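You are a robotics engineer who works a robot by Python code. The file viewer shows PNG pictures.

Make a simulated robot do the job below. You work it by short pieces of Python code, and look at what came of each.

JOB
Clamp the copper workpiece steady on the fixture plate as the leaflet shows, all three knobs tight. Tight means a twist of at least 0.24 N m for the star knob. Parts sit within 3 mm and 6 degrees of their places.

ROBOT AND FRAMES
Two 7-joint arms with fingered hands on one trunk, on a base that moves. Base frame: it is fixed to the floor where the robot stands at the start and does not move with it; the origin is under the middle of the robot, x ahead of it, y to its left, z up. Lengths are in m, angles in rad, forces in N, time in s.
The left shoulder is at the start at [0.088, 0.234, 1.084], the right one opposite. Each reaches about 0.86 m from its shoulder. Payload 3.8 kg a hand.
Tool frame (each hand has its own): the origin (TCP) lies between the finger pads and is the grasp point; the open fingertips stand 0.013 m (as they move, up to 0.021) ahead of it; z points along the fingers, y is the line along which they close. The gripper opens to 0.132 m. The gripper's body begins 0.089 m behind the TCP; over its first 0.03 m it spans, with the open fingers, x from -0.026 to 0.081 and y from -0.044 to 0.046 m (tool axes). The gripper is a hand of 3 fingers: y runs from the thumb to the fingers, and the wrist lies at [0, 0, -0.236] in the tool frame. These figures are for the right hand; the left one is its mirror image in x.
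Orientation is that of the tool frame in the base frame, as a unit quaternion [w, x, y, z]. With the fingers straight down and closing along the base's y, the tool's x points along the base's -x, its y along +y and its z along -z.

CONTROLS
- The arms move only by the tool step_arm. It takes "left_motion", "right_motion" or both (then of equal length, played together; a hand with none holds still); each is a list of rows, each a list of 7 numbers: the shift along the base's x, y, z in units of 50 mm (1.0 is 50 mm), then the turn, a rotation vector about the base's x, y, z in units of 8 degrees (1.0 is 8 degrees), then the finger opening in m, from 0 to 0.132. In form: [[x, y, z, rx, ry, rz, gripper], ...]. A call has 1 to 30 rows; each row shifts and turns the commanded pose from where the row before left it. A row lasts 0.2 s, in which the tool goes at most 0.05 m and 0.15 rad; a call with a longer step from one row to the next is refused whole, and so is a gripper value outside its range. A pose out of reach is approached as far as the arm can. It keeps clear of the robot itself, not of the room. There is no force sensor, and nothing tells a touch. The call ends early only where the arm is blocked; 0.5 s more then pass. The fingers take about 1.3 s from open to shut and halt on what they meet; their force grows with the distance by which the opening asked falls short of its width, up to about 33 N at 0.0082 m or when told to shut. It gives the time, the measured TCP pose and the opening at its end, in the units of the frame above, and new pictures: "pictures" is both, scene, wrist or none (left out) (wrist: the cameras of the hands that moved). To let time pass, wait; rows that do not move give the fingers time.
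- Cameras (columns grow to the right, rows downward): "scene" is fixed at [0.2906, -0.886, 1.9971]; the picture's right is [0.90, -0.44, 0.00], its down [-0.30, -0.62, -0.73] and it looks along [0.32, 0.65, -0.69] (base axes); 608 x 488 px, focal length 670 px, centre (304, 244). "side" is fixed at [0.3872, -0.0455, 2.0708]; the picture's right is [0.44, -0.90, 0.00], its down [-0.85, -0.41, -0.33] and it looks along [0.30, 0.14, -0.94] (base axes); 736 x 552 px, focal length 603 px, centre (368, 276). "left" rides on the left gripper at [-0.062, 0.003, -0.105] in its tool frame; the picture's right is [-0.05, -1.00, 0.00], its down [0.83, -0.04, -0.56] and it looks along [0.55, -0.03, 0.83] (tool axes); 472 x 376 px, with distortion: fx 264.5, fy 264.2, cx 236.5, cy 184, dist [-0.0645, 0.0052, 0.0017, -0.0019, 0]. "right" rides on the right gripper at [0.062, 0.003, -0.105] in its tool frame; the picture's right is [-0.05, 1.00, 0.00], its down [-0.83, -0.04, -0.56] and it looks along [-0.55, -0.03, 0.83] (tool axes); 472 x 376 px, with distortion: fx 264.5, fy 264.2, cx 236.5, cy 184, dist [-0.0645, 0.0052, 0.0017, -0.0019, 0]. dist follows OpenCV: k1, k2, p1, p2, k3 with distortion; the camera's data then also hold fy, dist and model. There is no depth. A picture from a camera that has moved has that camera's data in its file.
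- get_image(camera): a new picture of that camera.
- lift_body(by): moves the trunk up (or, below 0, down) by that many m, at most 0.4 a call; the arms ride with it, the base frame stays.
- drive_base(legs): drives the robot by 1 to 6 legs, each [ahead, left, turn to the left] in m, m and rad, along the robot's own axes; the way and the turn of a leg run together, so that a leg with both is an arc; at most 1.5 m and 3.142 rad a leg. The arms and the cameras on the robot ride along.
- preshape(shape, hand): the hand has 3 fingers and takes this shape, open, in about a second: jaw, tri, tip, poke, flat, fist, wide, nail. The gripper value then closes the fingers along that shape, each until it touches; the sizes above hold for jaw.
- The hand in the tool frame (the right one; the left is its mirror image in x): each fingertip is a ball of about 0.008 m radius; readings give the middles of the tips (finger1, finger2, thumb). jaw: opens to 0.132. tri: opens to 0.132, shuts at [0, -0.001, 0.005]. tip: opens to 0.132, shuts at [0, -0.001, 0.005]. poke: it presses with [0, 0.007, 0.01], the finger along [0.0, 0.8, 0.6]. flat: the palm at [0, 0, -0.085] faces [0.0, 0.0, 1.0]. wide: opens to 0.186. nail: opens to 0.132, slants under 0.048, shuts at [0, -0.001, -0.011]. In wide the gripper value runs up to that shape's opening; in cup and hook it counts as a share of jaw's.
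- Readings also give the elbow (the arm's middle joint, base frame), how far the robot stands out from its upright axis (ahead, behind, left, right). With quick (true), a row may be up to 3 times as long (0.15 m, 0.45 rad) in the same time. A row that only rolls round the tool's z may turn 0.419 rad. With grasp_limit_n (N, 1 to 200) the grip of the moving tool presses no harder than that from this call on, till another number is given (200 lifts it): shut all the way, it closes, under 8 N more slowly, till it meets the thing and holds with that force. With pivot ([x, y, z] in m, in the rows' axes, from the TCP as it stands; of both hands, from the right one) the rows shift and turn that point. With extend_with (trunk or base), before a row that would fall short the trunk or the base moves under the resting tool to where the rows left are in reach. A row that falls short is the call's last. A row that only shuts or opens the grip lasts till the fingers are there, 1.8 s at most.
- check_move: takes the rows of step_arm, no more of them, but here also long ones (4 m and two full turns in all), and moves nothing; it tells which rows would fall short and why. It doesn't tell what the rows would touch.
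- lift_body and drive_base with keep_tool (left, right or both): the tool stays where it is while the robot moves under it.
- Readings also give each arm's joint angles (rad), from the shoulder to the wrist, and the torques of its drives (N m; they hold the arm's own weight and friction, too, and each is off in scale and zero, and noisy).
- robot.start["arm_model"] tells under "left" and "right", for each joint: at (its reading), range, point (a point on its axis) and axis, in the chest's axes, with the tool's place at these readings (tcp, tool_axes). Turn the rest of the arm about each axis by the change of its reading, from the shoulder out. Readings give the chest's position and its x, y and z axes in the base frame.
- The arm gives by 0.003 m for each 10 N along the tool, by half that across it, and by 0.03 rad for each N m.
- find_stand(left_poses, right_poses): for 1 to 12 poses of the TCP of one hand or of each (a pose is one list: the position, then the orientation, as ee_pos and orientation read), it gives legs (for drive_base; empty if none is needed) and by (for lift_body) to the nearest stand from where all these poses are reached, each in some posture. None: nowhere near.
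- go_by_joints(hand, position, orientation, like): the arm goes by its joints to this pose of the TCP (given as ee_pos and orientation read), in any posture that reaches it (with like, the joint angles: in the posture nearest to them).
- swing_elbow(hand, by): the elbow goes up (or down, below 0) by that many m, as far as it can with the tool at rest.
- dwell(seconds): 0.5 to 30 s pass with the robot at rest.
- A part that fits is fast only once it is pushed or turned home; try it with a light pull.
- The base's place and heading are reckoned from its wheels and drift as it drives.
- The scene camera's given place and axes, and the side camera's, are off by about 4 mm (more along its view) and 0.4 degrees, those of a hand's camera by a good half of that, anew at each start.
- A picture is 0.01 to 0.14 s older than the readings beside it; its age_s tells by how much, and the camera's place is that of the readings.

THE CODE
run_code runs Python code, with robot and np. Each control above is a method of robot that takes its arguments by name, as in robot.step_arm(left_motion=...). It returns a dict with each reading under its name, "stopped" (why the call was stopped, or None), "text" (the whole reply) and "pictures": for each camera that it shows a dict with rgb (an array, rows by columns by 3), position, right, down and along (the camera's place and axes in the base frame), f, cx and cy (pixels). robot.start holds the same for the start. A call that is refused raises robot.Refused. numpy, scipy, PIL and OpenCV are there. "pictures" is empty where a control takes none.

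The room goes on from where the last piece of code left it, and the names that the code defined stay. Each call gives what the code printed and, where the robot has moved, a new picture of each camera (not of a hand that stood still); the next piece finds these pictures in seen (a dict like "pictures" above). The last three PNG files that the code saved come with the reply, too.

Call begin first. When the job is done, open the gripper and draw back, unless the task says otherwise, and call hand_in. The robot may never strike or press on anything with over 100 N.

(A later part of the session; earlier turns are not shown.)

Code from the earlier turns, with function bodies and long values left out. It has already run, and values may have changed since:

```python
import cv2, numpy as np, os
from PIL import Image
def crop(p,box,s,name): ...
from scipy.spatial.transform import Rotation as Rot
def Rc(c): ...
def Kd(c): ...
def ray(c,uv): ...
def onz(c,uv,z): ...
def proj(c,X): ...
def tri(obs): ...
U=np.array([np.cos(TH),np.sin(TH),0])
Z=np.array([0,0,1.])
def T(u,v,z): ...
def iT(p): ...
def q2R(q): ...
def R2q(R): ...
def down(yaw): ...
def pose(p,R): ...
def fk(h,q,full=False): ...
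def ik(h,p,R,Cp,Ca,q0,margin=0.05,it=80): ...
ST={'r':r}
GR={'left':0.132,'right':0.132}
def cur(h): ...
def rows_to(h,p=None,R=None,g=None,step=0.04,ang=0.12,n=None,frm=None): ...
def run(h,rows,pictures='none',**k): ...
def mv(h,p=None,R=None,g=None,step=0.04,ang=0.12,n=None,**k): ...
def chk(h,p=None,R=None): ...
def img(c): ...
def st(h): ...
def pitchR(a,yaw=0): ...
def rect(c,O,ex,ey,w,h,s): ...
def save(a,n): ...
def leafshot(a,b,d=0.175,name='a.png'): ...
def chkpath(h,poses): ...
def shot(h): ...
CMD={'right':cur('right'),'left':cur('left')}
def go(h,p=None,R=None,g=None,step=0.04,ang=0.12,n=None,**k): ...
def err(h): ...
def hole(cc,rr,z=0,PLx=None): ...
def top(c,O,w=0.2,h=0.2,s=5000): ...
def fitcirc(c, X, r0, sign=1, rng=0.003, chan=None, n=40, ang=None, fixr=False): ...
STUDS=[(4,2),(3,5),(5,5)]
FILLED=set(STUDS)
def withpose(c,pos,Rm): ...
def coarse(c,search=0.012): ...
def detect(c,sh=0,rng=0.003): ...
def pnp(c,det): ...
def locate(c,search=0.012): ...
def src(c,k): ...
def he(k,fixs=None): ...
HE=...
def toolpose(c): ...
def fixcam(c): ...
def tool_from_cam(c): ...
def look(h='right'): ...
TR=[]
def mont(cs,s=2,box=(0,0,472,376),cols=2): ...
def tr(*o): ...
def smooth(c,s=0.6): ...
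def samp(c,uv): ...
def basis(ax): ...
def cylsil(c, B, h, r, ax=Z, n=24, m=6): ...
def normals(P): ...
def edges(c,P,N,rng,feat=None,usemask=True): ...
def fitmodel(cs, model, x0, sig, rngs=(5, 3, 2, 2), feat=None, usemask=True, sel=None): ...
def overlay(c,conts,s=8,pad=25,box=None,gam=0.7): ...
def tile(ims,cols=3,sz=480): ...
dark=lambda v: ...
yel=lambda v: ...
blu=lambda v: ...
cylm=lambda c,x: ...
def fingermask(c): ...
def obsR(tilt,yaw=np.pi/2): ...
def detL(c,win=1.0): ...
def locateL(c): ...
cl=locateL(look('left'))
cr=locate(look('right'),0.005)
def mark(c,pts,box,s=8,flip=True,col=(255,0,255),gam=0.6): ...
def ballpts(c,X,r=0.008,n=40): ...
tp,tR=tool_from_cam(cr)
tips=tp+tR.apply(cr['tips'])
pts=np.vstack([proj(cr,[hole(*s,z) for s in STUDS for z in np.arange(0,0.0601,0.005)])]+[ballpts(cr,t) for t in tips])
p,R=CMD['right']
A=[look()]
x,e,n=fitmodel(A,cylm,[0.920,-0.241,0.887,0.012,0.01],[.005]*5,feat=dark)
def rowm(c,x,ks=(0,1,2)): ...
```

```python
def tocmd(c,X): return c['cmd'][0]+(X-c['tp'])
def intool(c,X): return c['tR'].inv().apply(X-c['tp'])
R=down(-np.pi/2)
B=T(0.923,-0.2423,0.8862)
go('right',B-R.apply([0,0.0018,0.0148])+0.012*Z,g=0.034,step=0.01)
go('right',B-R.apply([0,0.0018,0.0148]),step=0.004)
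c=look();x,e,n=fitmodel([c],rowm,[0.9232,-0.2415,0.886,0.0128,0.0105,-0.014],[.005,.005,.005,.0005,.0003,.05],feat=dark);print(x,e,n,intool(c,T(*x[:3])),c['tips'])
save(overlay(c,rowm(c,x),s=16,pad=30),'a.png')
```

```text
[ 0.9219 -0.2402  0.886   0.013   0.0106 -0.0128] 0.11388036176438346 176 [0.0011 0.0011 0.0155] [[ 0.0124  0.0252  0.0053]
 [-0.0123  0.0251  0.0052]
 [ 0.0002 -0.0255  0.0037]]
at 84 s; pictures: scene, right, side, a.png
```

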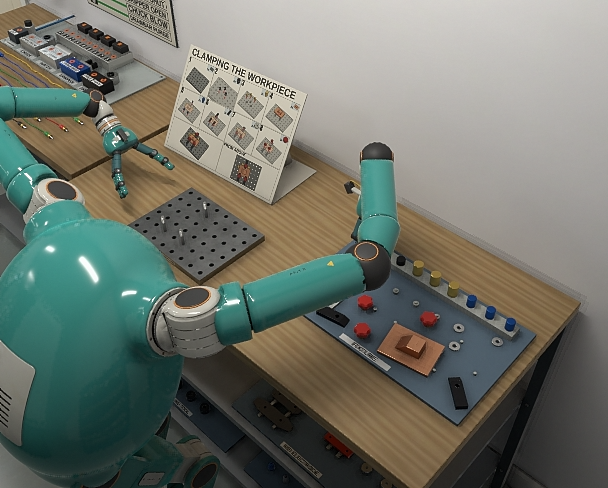

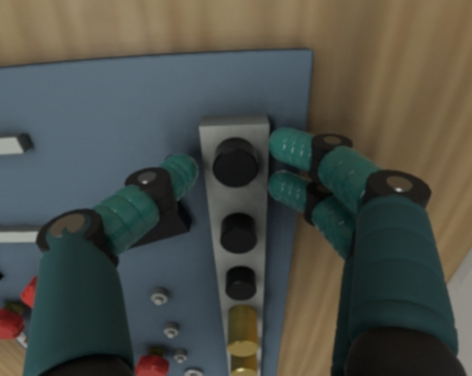

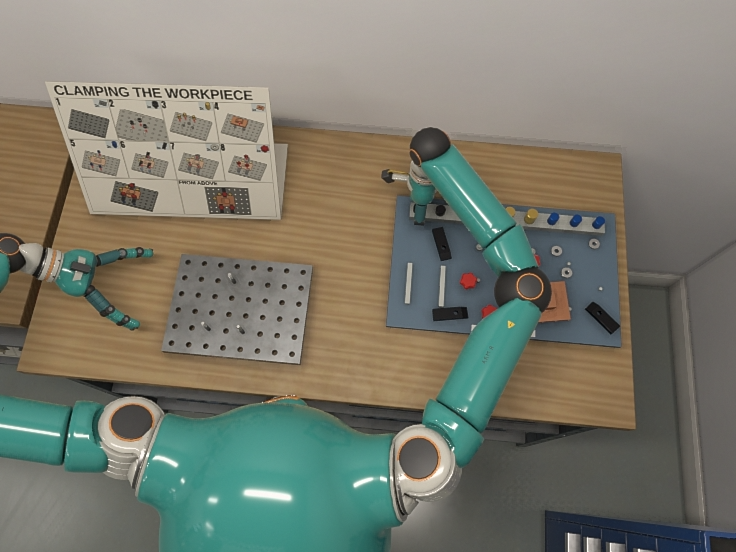

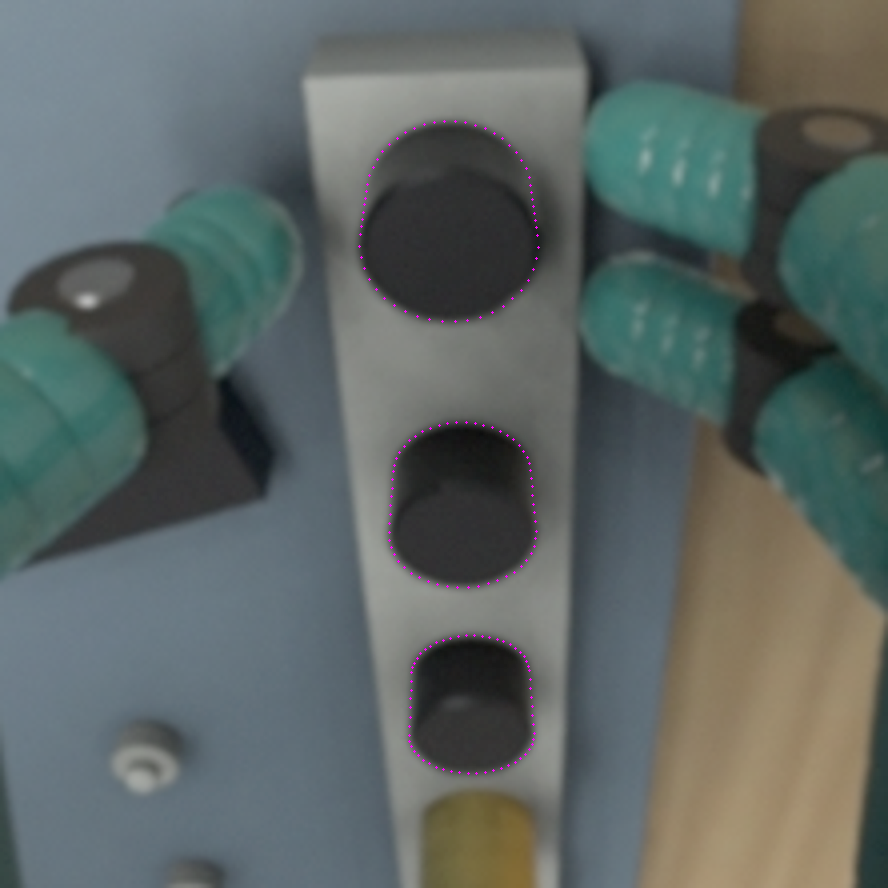

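```python
def rel(h,d,**k): return go(h,CMD[h][0]+np.array(d),**k)
def grip(g,lim=None,h='right'):
    k={} if lim is None else {'grasp_limit_n':lim}
    r=go(h,g=g,**k);return r
def tipinfo(): r=ST['r'];print('g',r['right_gripper_width'],'tips',(np.array(r['right_fingertips'])*1e3).round(1).tolist(),'err',err('right'))
def heldm(c,x):
    # x: base position in tool frame (3), tilt (2), h, r
    p,R=c['tp'],c['tR'];ax=R.apply([x[3],x[4],-1.]);return [cylsil(c,p+R.apply(x[:3]),x[5],x[6],ax)]
rel('right',R.apply([0.001,-0.0005,0.0009]))
grip(0,15);tipinfo();c1=look()
rel('right',0.03*Z,step=0.004);tipinfo();c2=look()
ims=[]
for c in(c1,c2):
    x,e,n=fitmodel([c],heldm,[0,0.0018,0.0146,0,0,0.013,0.0106],[.003,.003,.001,.05,.05,1e-5,1e-5],feat=dark);print(x,e,n);ims.append(overlay(c,heldm(c,x),pad=25))
save(tile(ims,2,640),'a.png')
```

```text
g 0.0146 tips [[11.9, 13.7, 5.9], [-12.2, 15.5, 5.4], [0.5, -15.0, 3.9]] err (array([-0.1,  0.2,  0.3]), array([0.28, 0.19, 0.28]))
g 0.0141 tips [[12.3, 13.4, 4.3], [-12.2, 15.5, 5.4], [0.3, -15.4, 3.4]] err (array([0.5, 0.2, 1. ]), array([0.28, 0.19, 0.28]))
[-0.0003  0.0022  0.0138 -0.0143  0.0131  0.013   0.0106] 0.08133692158687006 22
[-0.0006  0.0024  0.0142 -0.0234  0.0449  0.013   0.0106] 0.09453189410768467 18
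at 88 s; pictures: scene, right, side, a.png
```

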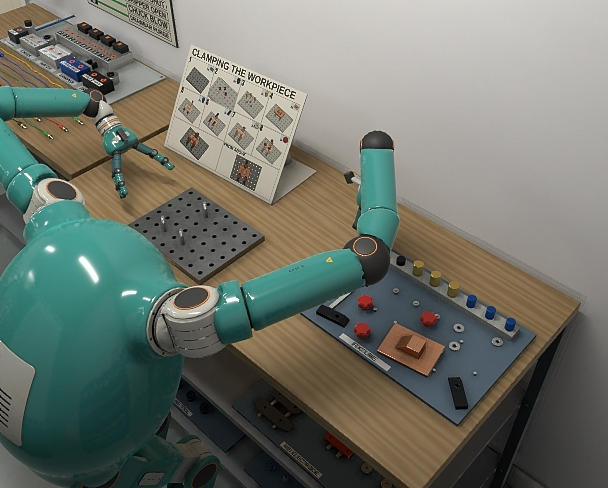

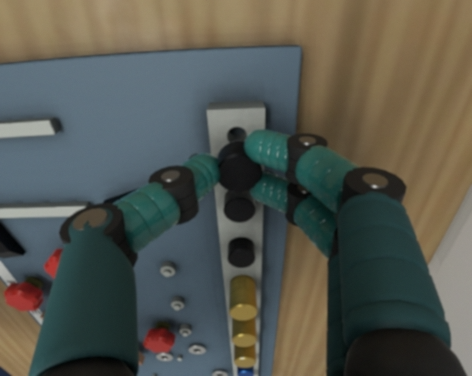

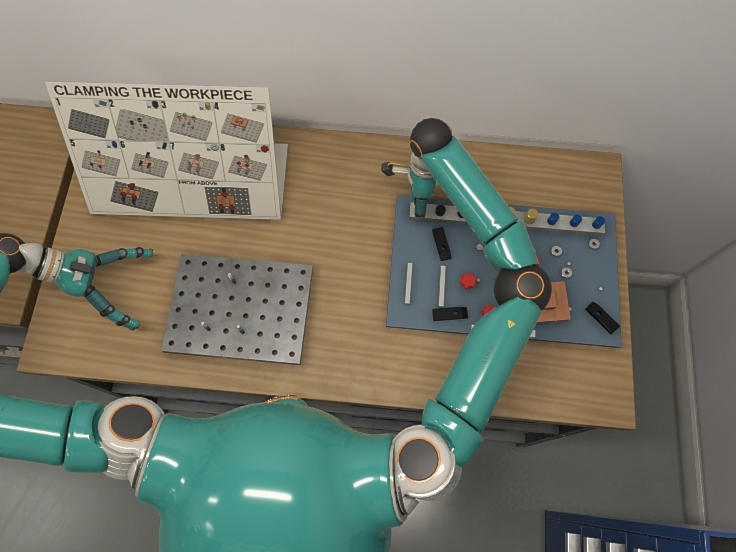

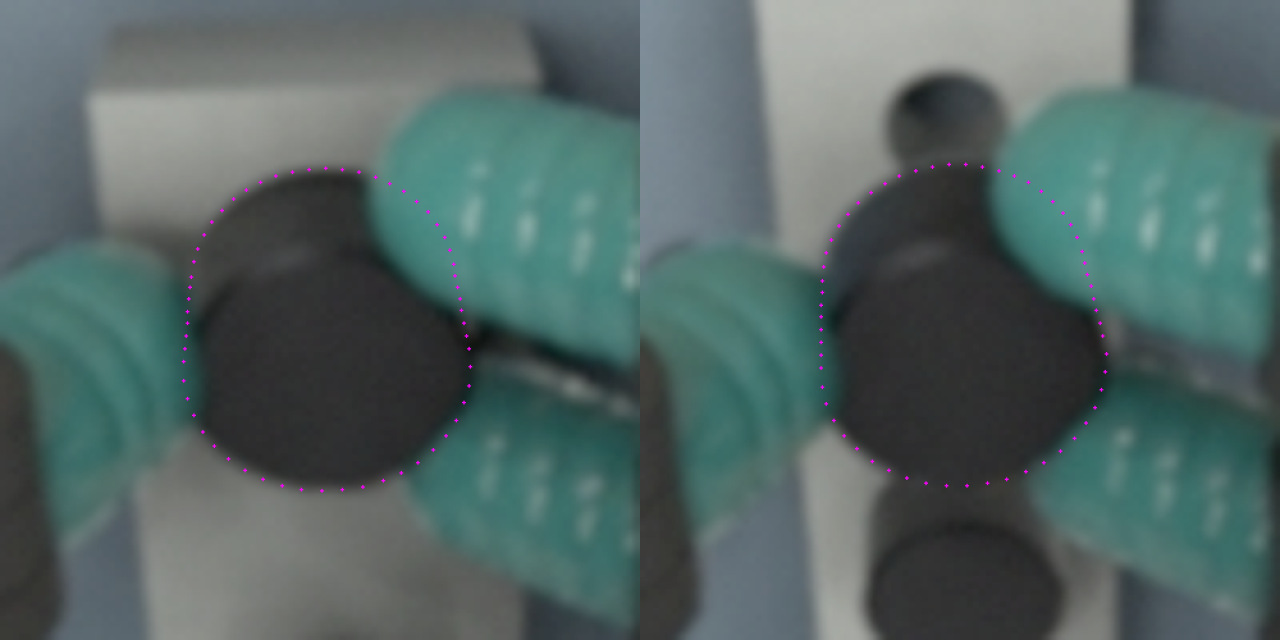

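```python
rel('right',0.04*Z)
go('right',T(0.75,-0.05,0.98))
go('right',hole(3,3,0.085))
def both(search=0.005):
    cr=locate(look('right'),search);cr['tp'],cr['tR']=tool_from_cam(cr);cl=locateL(look('left'));return cr,cl
V1=both()
go('right',R=down(0));V2=both()
def around(c,X,hw=25,s=12,pts=[],flip=True,gam=0.6):
    m=proj(c,X)[0].round().astype(int);return mark(c,pts,(m[0]-hw,m[1]-hw,m[0]+hw,m[1]+hw),s,flip,gam=gam)
ims=[]
for cr,cl in(V1,V2):
    print(cr['e'],cl['e'],len(cr['det']),len(cl['det']),iT(cr['tp']-cr['cmd'][0])*1e3)
    B=cr['tp']+cr['tR'].apply([-0.0006,0.0024,0.0142])
    ims.append(around(cl,B,30,12,np.vstack([cylsil(cl,B,0.013,0.0105),cylsil(cl,B-0.012*Z,0.012,0.005)])))
save(np.hstack(ims),'a.png')
```

```text
0.052825450162127544 0.06855150553373948 25 36 [-0.161   1.7678  0.3341]
0.0472483510699003 0.09038396349100161 21 36 [ 0.9194  0.7184 -0.3228]
at 96 s; pictures: scene, right, side, a.png
```

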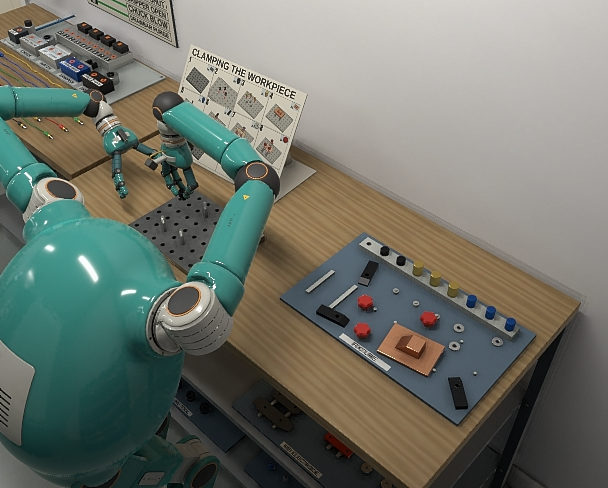

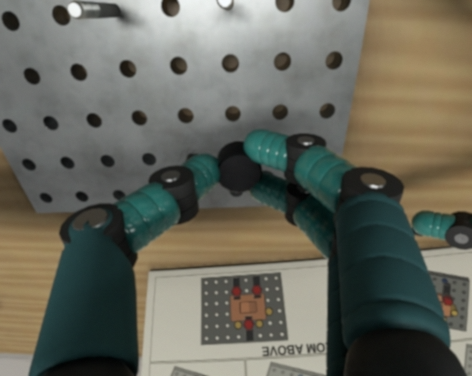

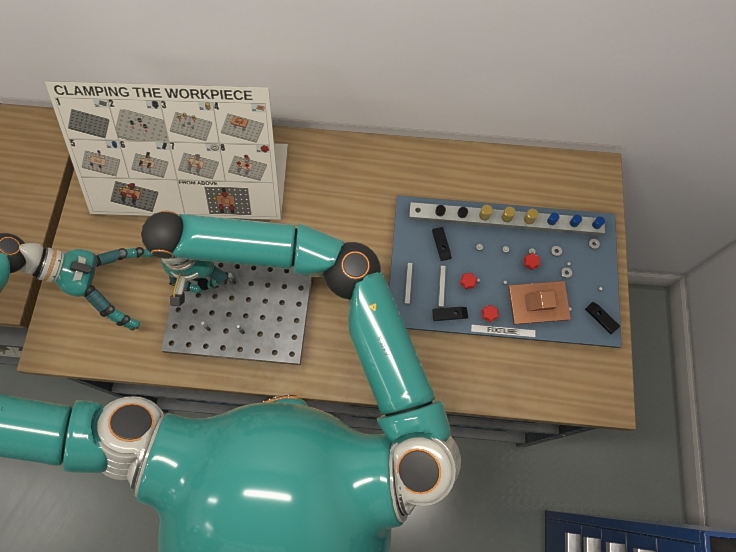

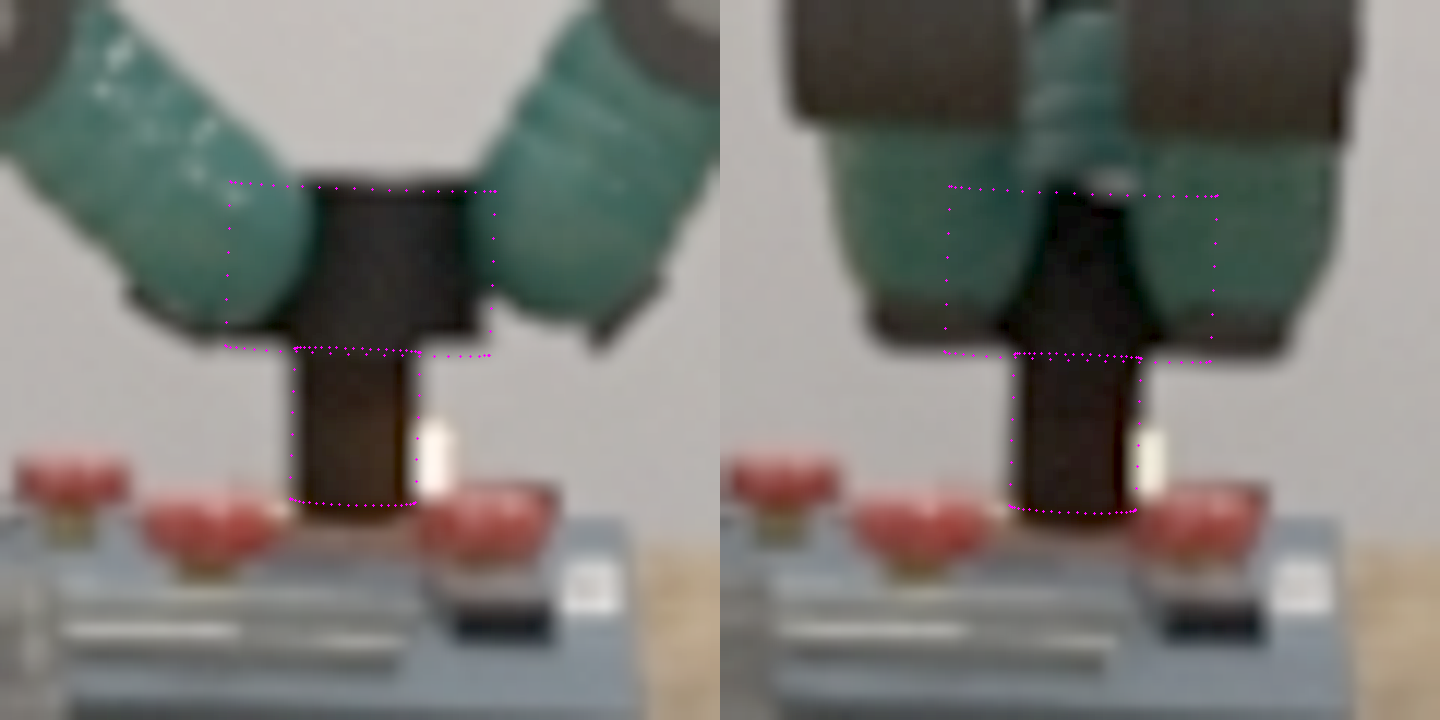

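```python
def pair(search=0.005):
    cr,cl=both(search);cl['tp'],cl['tR']=cr['tp'],cr['tR'];cl['cr']=cr;return cl
def shankm(c,x):
    # x: tip centre in tool frame, tilt(2), r
    p,R=c['tp'],c['tR'];ax=R.apply([x[3],x[4],-1.]);return [cylsil(c,p+R.apply(x[:3]),0.0135,x[5],ax,n=12,m=14)]
def lowsel(c,j,Pp):
    # drop points at the top of the shank (image is upside down: top = large row)
    return Pp[:,1]<Pp[:,1].max()-3.0
def measure_pin(x0,feat=None,yaws=(0,-np.pi/2),h=0.11):
    vs=[]
    for y in yaws:
        go('right',hole(3,3,h),down(y));vs.append(pair())
    x,e,n=fitmodel(vs,shankm,x0,[.003,.003,.003,.1,.1,.001],rngs=(3,2,1.5,1.5),feat=feat,usemask=False,sel=lowsel)
    print('shank',x[:3]*1e3,np.degrees(x[3:5]),x[5]*1e3,e,n)
    save(np.hstack([around(c,c['tp']+c['tR'].apply(x[:3]-[0,0,.012]),28,12,shankm(c,x)[0]) for c in vs]),'a.png')
    return x,vs
xs,vs=measure_pin([-0.0006,0.0026,0.0275,0,0,0.005],dark)
```

```text
shank [-0.8081  2.3362 27.5625] [ 0.0205 -0.4976] 5.336806637766156 0.0694349140611494 72
at 100 s; pictures: scene, right, side, a.png
```

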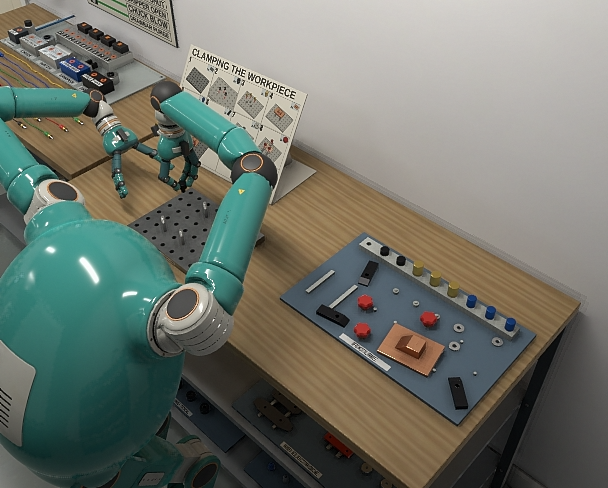

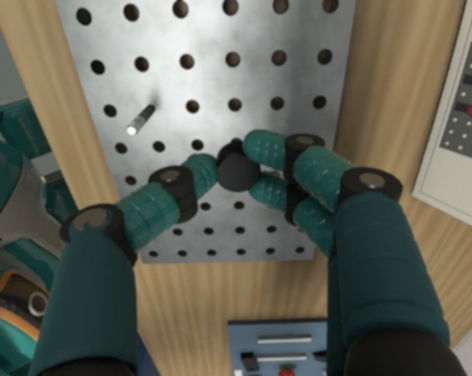

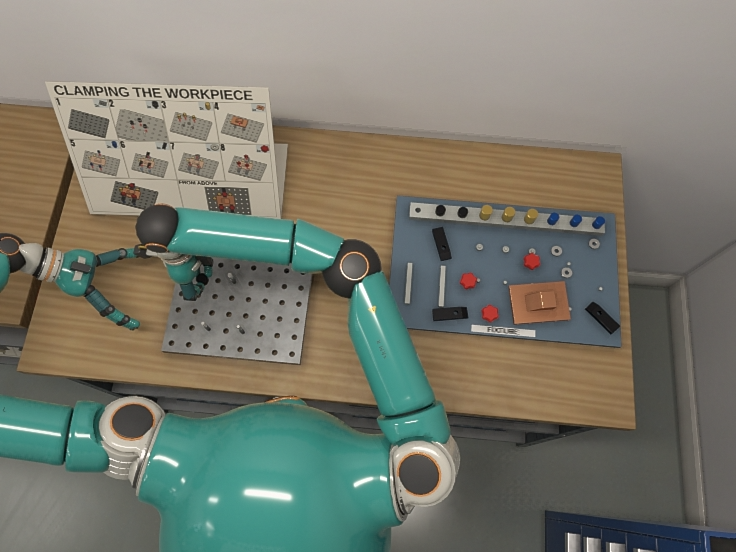

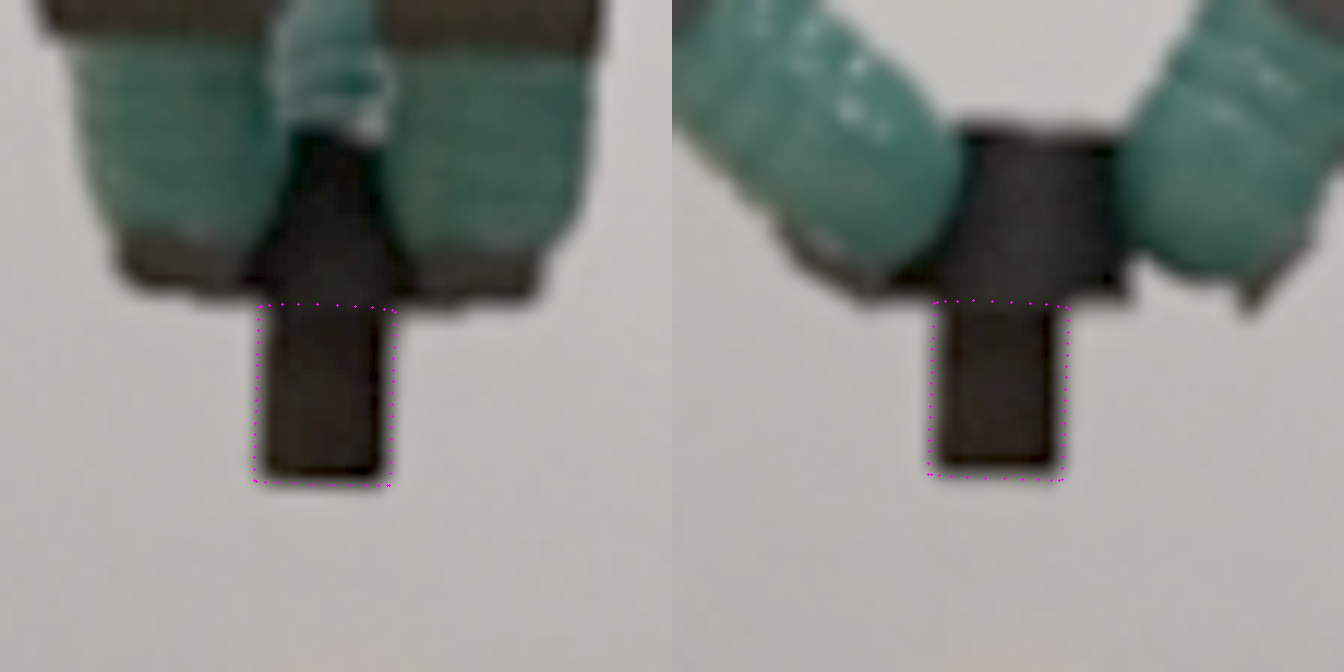

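```python
def rloc(search=0.004):
    cr=locate(look('right'),search);cr['tp'],cr['tR']=tool_from_cam(cr);return cr
def servo(pt,target,tol=0.0002,n=5,zgain=1.0,verbose=True):
    for i in range(n):
        cr=rloc();X=cr['tp']+cr['tR'].apply(pt);d=target-X
        if verbose: print(' servo',(iT(d)*1e3).round(2),len(cr['det']),round(cr['e'],3))
        if np.hypot(d[0],d[1])<tol and abs(d[2])<0.0006: break
        if i<n-1: rel('right',d*[1,1,zgain],n=2)
    return cr,d
def tiltfix(x,yaw):
    # tool orientation that makes the held part's axis vertical
    ax=np.array([x[3],x[4],-1.]);ax/=np.linalg.norm(ax);rv=np.cross(ax,[0,0,-1.])
    return down(yaw)*Rot.from_rotvec(rv)
Rp=tiltfix(xs,0);H=hole(4,3)
go('right',H+0.075*Z-Rp.apply(xs[:3]),Rp)
go('right',H+0.012*Z-Rp.apply(xs[:3]),step=0.015)
cr,d=servo(xs[:3],H+0.006*Z,n=2)
cr,d=servo(xs[:3],H+0.002*Z)
cl=locateL(look('left'));cl['tp'],cl['tR']=cr['tp'],cr['tR']
save(np.hstack([around(cl,H+0.01*Z,28,12,shankm(cl,xs)[0]),around(cr,H,42,8,shankm(cr,xs)[0])]),'a.png')
```

```text
servo [-1.95  0.24 -6.21] 16 0.05
 servo [ 0.15 -0.71 -0.88] 16 0.063
 servo [ 0.15 -0.71 -4.88] 16 0.061
 servo [ 1.1  -0.09  0.33] 16 0.065
 servo [-0.45  0.05 -0.42] 16 0.059
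 servo [-0.63  0.09  0.55] 16 0.064
 servo [ 0.95  0.04 -0.08] 16 0.069
at 108 s; pictures: scene, right, side, a.png
```

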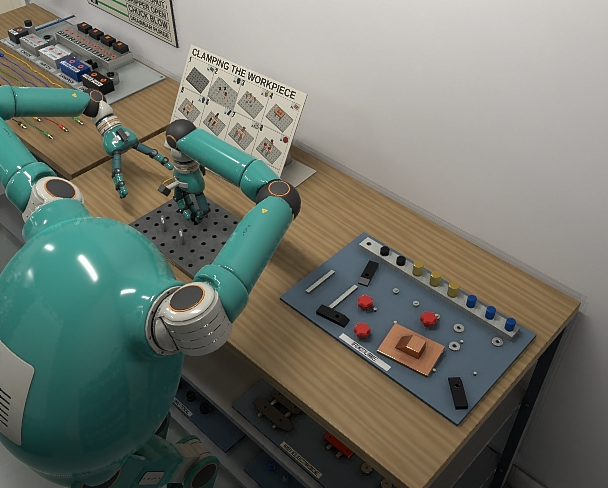

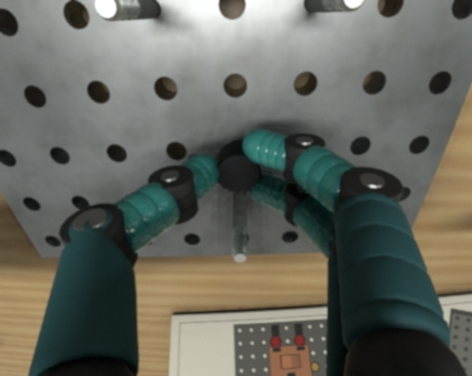

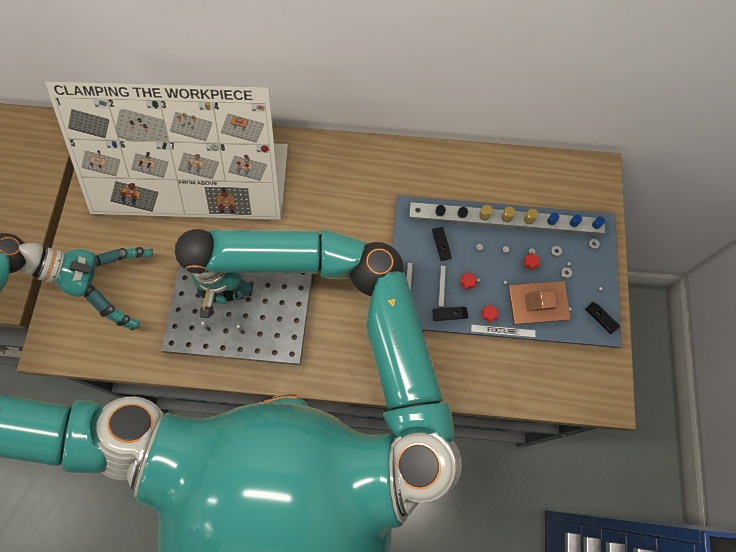

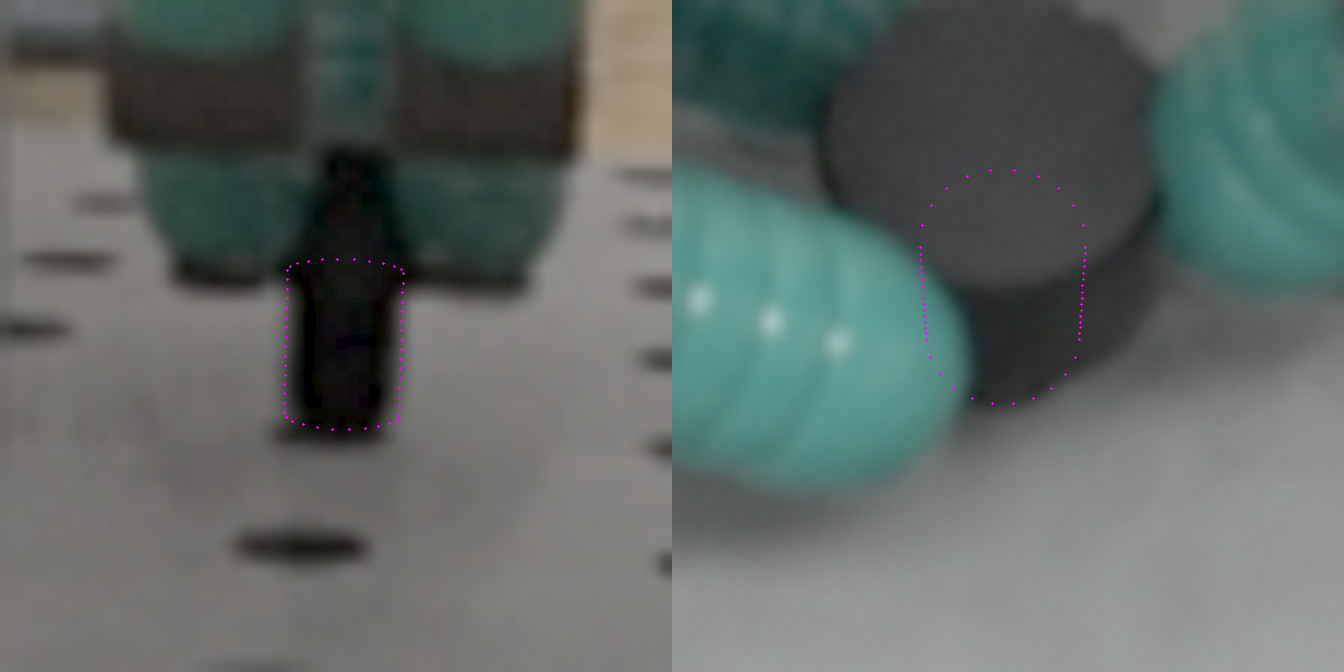

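```python
def tiperr(pt,target):
    cr=rloc();return (iT(cr['tp']+cr['tR'].apply(pt)-target)*1e3).round(2),np.degrees(iT((cr['tR']*CMD['right'][1].inv()).as_rotvec())).round(2)
Tg=H+0.002*Z
print('now',tiperr(xs[:3],Tg))
robot.dwell(seconds=1);print('dwell',tiperr(xs[:3],Tg))
for i in range(2):
    r=rel('right',[0,0,0]);print('zero',tiperr(xs[:3],Tg),r['clock'],r['chest position'])
for d in (0.3,0.3,0.3,0.3,0.3,-0.3,-0.3,-0.3,-0.3):
    r=rel('right',U*d*1e-3);a=tiperr(xs[:3],Tg);robot.dwell(seconds=0.7);print(d,a,tiperr(xs[:3],Tg)[0],r['clock'])
```

```text
now (array([-0.95, -0.04,  0.08]), array([-0.08,  0.29,  0.31]))
dwell (array([-0.93,  0.04,  0.21]), array([-0.07,  0.29,  0.29]))
zero (array([-0.92,  0.02,  0.2 ]), array([-0.07,  0.29,  0.29])) 109.0 [0.3331, 0.0939, 1.0804]
zero (array([-0.91,  0.01,  0.2 ]), array([-0.07,  0.28,  0.29])) 109.3 [0.3331, 0.0939, 1.0804]
0.3 (array([-0.36,  0.45, -0.  ]), array([-0.08,  0.26,  0.3 ])) [-0.35  0.27 -0.07] 110.1
0.3 (array([-0.32,  0.26, -0.07]), array([-0.07,  0.28,  0.28])) [-0.33  0.29 -0.05] 111.1
0.3 (array([ 0.68,  0.27, -0.21]), array([-0.07,  0.28,  0.27])) [ 0.43  0.32 -0.25] 112.6
0.3 (array([ 0.44,  0.32, -0.23]), array([-0.07,  0.28,  0.29])) [ 0.45  0.33 -0.22] 113.6
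0.3 (array([ 0.45,  0.31, -0.22]), array([-0.06,  0.28,  0.29])) [ 0.47  0.32 -0.23] 114.6
-0.3 (array([ 0.47,  0.31, -0.22]), array([-0.07,  0.28,  0.28])) [ 0.47  0.32 -0.22] 115.6
-0.3 (array([ 0.46,  0.31, -0.23]), array([-0.07,  0.28,  0.29])) [ 0.46  0.31 -0.22] 116.6
-0.3 (array([ 0.47,  0.32, -0.23]), array([-0.07,  0.28,  0.29])) [ 0.45  0.32 -0.23] 117.6
-0.3 (array([-0.44, -0.38,  0.52]), array([-0.08,  0.3 ,  0.32])) [-0.21 -0.38  0.65] 118.8
at 120 s; pictures: scene, side
```

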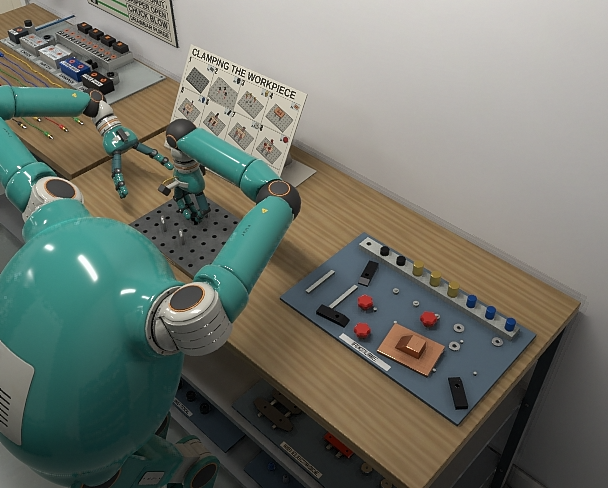

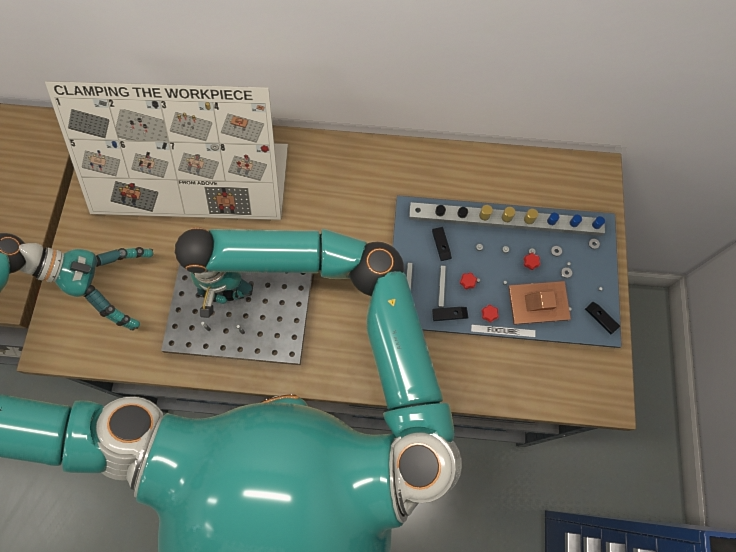

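```python
def stepmove(d):
    p0,R0=CMD['right'];rows=rows_to('right',p0+d,R0,None,frm=(p0,R0),step=0.003)+[[0,0,0,0,0,0,GR['right']]]*2
    r=run('right',rows);CMD['right']=(p0+d,R0)
    if r['stopped']: CMD['right']=cur('right')
    return r
def descend(pt,H,zs,gain=0.8,verbose=True,first=1.0):
    cr=rloc()
    for i,z in enumerate(zs):
        X=cr['tp']+cr['tR'].apply(pt);d=H+z*Z-X;d[:2]*=(first if i==0 else gain)
        stepmove(d);cr=rloc();e=iT(cr['tp']+cr['tR'].apply(pt)-H)*1e3
        if verbose: print(' z%.1f'%(z*1e3),e.round(2),len(cr['det']),round(cr['e'],3))
    return cr,e
def showpin(cr,H,xs,name='a.png'):
    cl=locateL(look('left'));cl['tp'],cl['tR']=cr['tp'],cr['tR']
    save(np.hstack([around(cl,H+0.01*Z,28,12,shankm(cl,xs)[0]),around(cr,H+0.01*Z,42,8,shankm(cr,xs)[0])]),name)
rel('right',0.005*Z)
cr,e=descend(xs[:3],H,[0.005,0.0035,0.002,0.0007])
if np.hypot(e[0],e[1])<0.4:
    cr,e=descend(xs[:3],H,[-0.001,-0.003],gain=0.5,first=0.5)
showpin(cr,H,xs);tipinfo()
```

```text
z5.0 [ 0.6  -0.42  4.81] 16 0.068
 z3.5 [0.06 0.29 3.61] 17 0.065
 z2.0 [0.09 0.37 1.86] 16 0.053
 z0.7 [-0.76 -0.25  0.62] 16 0.07
g 0.0135 tips [[12.2, 13.2, 5.0], [-12.0, 15.3, 5.6], [-1.0, -15.7, 3.9]] err (array([-0.1,  1.5,  2.5]), array([0.07, 0.18, 0.4 ]))
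at 123 s; pictures: scene, side, a.png
```

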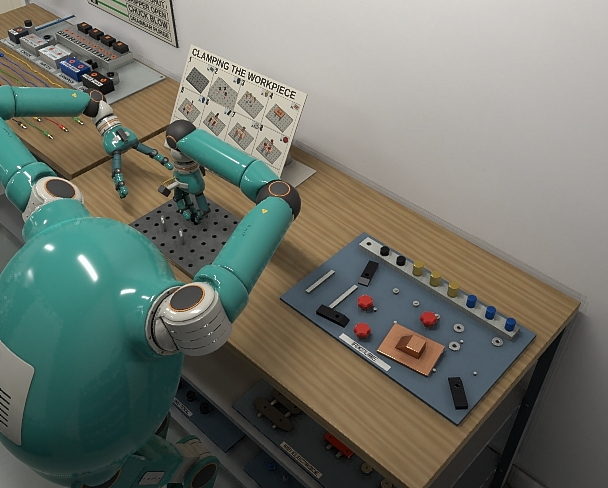

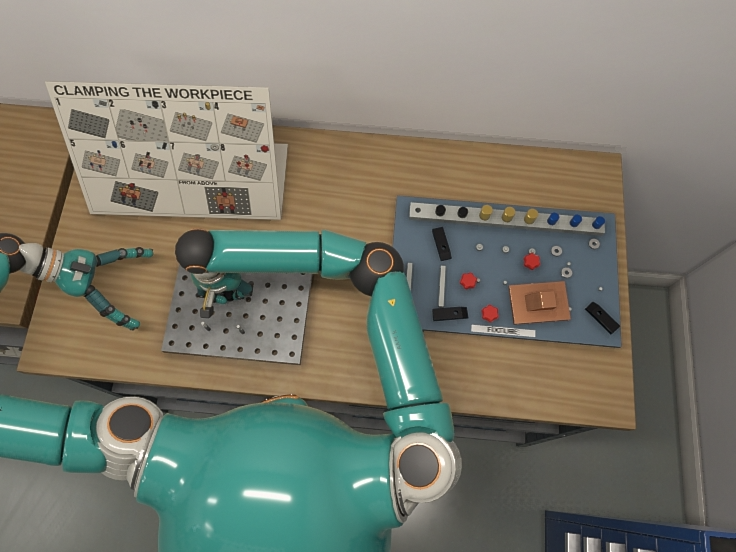

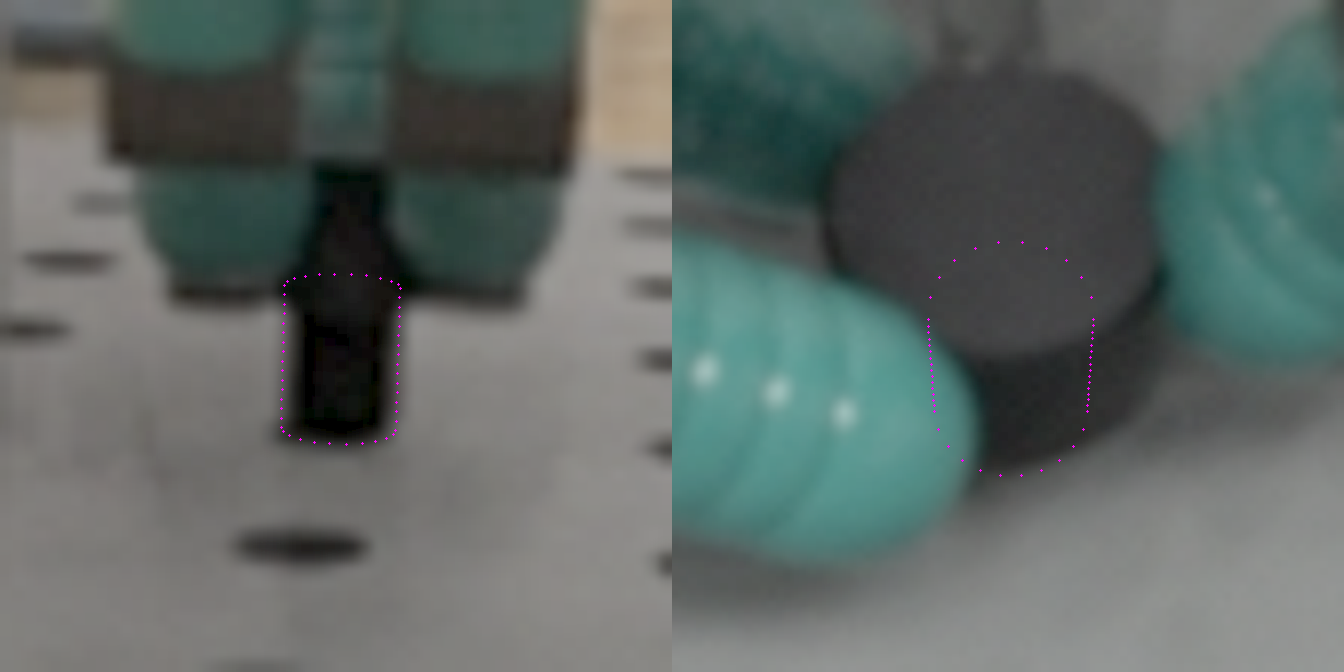

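```python
cr,e=descend(xs[:3],H,[-0.0008],first=0.8)
cr,e=descend(xs[:3],H,[-0.0025],first=0.5)
showpin(cr,H,xs);tipinfo()
```

```text
z-0.8 [ 0.82 -0.35 -0.54] 16 0.063
 z-2.5 [ 0.16  0.28 -2.74] 16 0.06
g 0.0135 tips [[12.2, 13.2, 5.0], [-12.0, 15.3, 5.6], [-1.0, -15.7, 3.9]] err (array([0.2, 1.7, 2. ]), array([0.07, 0.18, 0.4 ]))
at 124 s; pictures: scene, right, side, a.png
```

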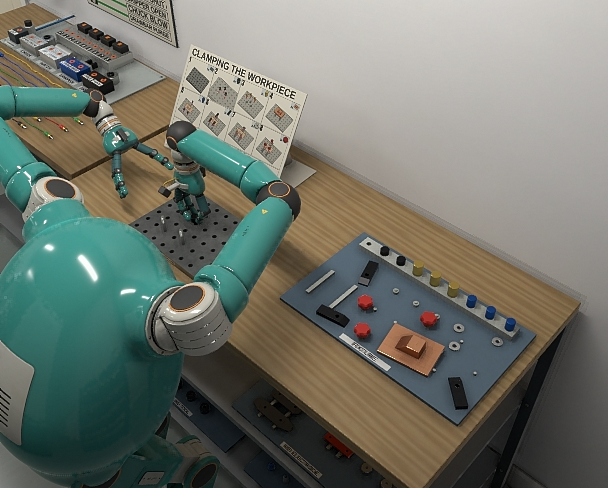

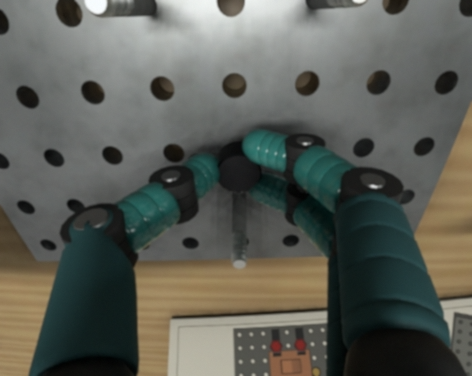

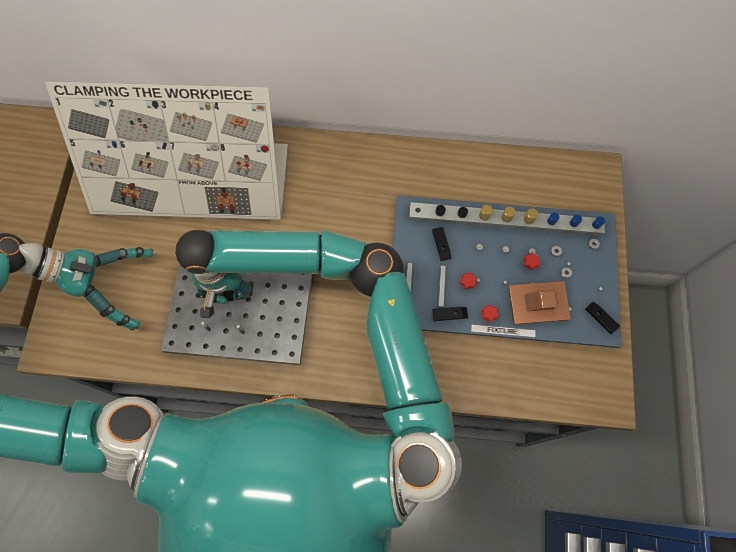

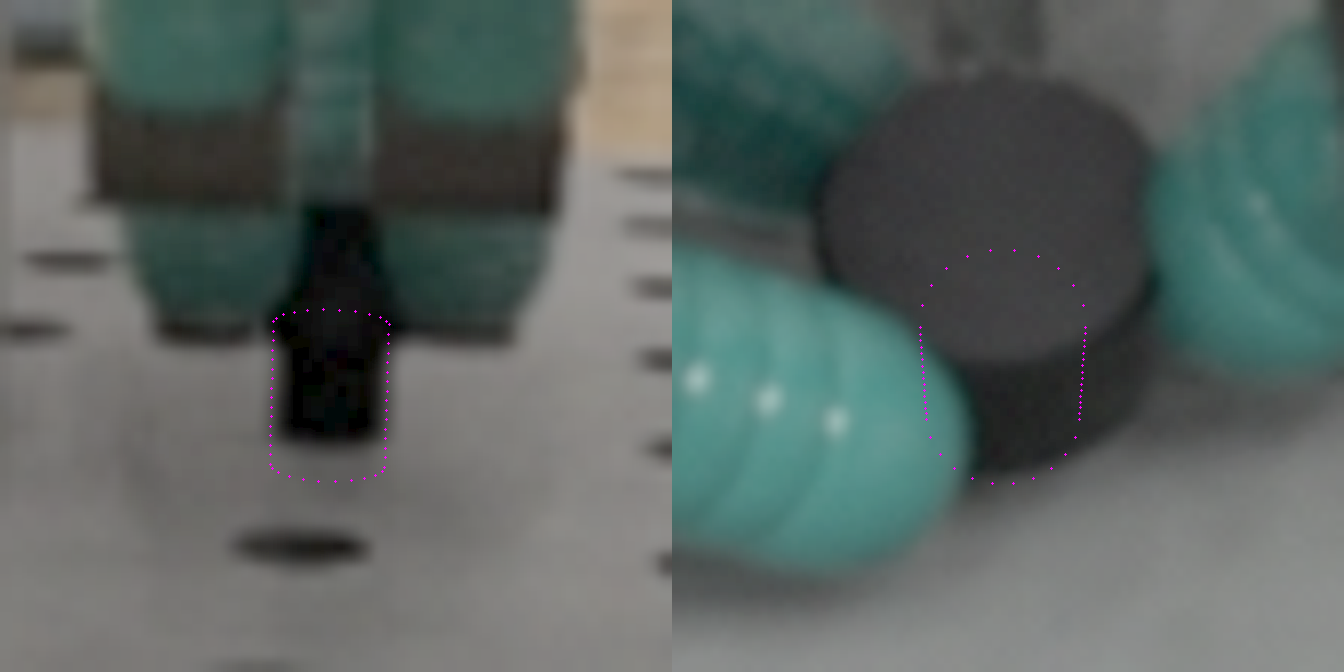

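```python
cr,e=descend(xs[:3],H,[-0.006,-0.010,-0.0135],gain=0.4,first=0.4);tipinfo();print(ST['r']['right_joint torques'])
grip(0.03);rel('right',0.06*Z,step=0.01)
FILLED.add((4,3))
cr,cl=both()
def seated(cr,cl,H,h,r,feat):
    m=lambda c,x:[cylsil(c,H+T(x[0],x[1],x[2]),x[3],x[4])]
    x,e,n=fitmodel([cl,cr],m,[0,0,0,h,r],[.002,.002,.002,.002,.001],feat=feat,rngs=(3,2,1.5));print('seat',x*1e3,'top',(x[2]+x[3])*1e3,e,n)
    return np.hstack([around(cl,H+0.01*Z,28,12,m(cl,x)[0]),around(cr,H+0.01*Z,42,8,m(cr,x)[0])])
save(seated(cr,cl,H,0.013,0.0105,dark),'a.png')
```

```text
z-6.0 [-0.39 -0.34 -6.15] 16 0.068
 z-10.0 [  0.43   0.07 -10.23] 15 0.062
 z-13.5 [  0.39  -0.03 -13.35] 14 0.073
g 0.0134 tips [[12.2, 13.2, 5.0], [-12.0, 15.3, 5.6], [-1.0, -15.7, 3.9]] err (array([0.4, 0.5, 2.4]), array([0.07, 0.18, 0.4 ]))
[22.02, 6.1, 7.04, -2.58, 0.21, 0.15, -0.03]
seat [ 0.3578  0.3185  0.3818 13.3325 10.7623] top 13.714220972856138 0.17392233883757235 116
at 130 s; pictures: scene, right, side, a.png
```

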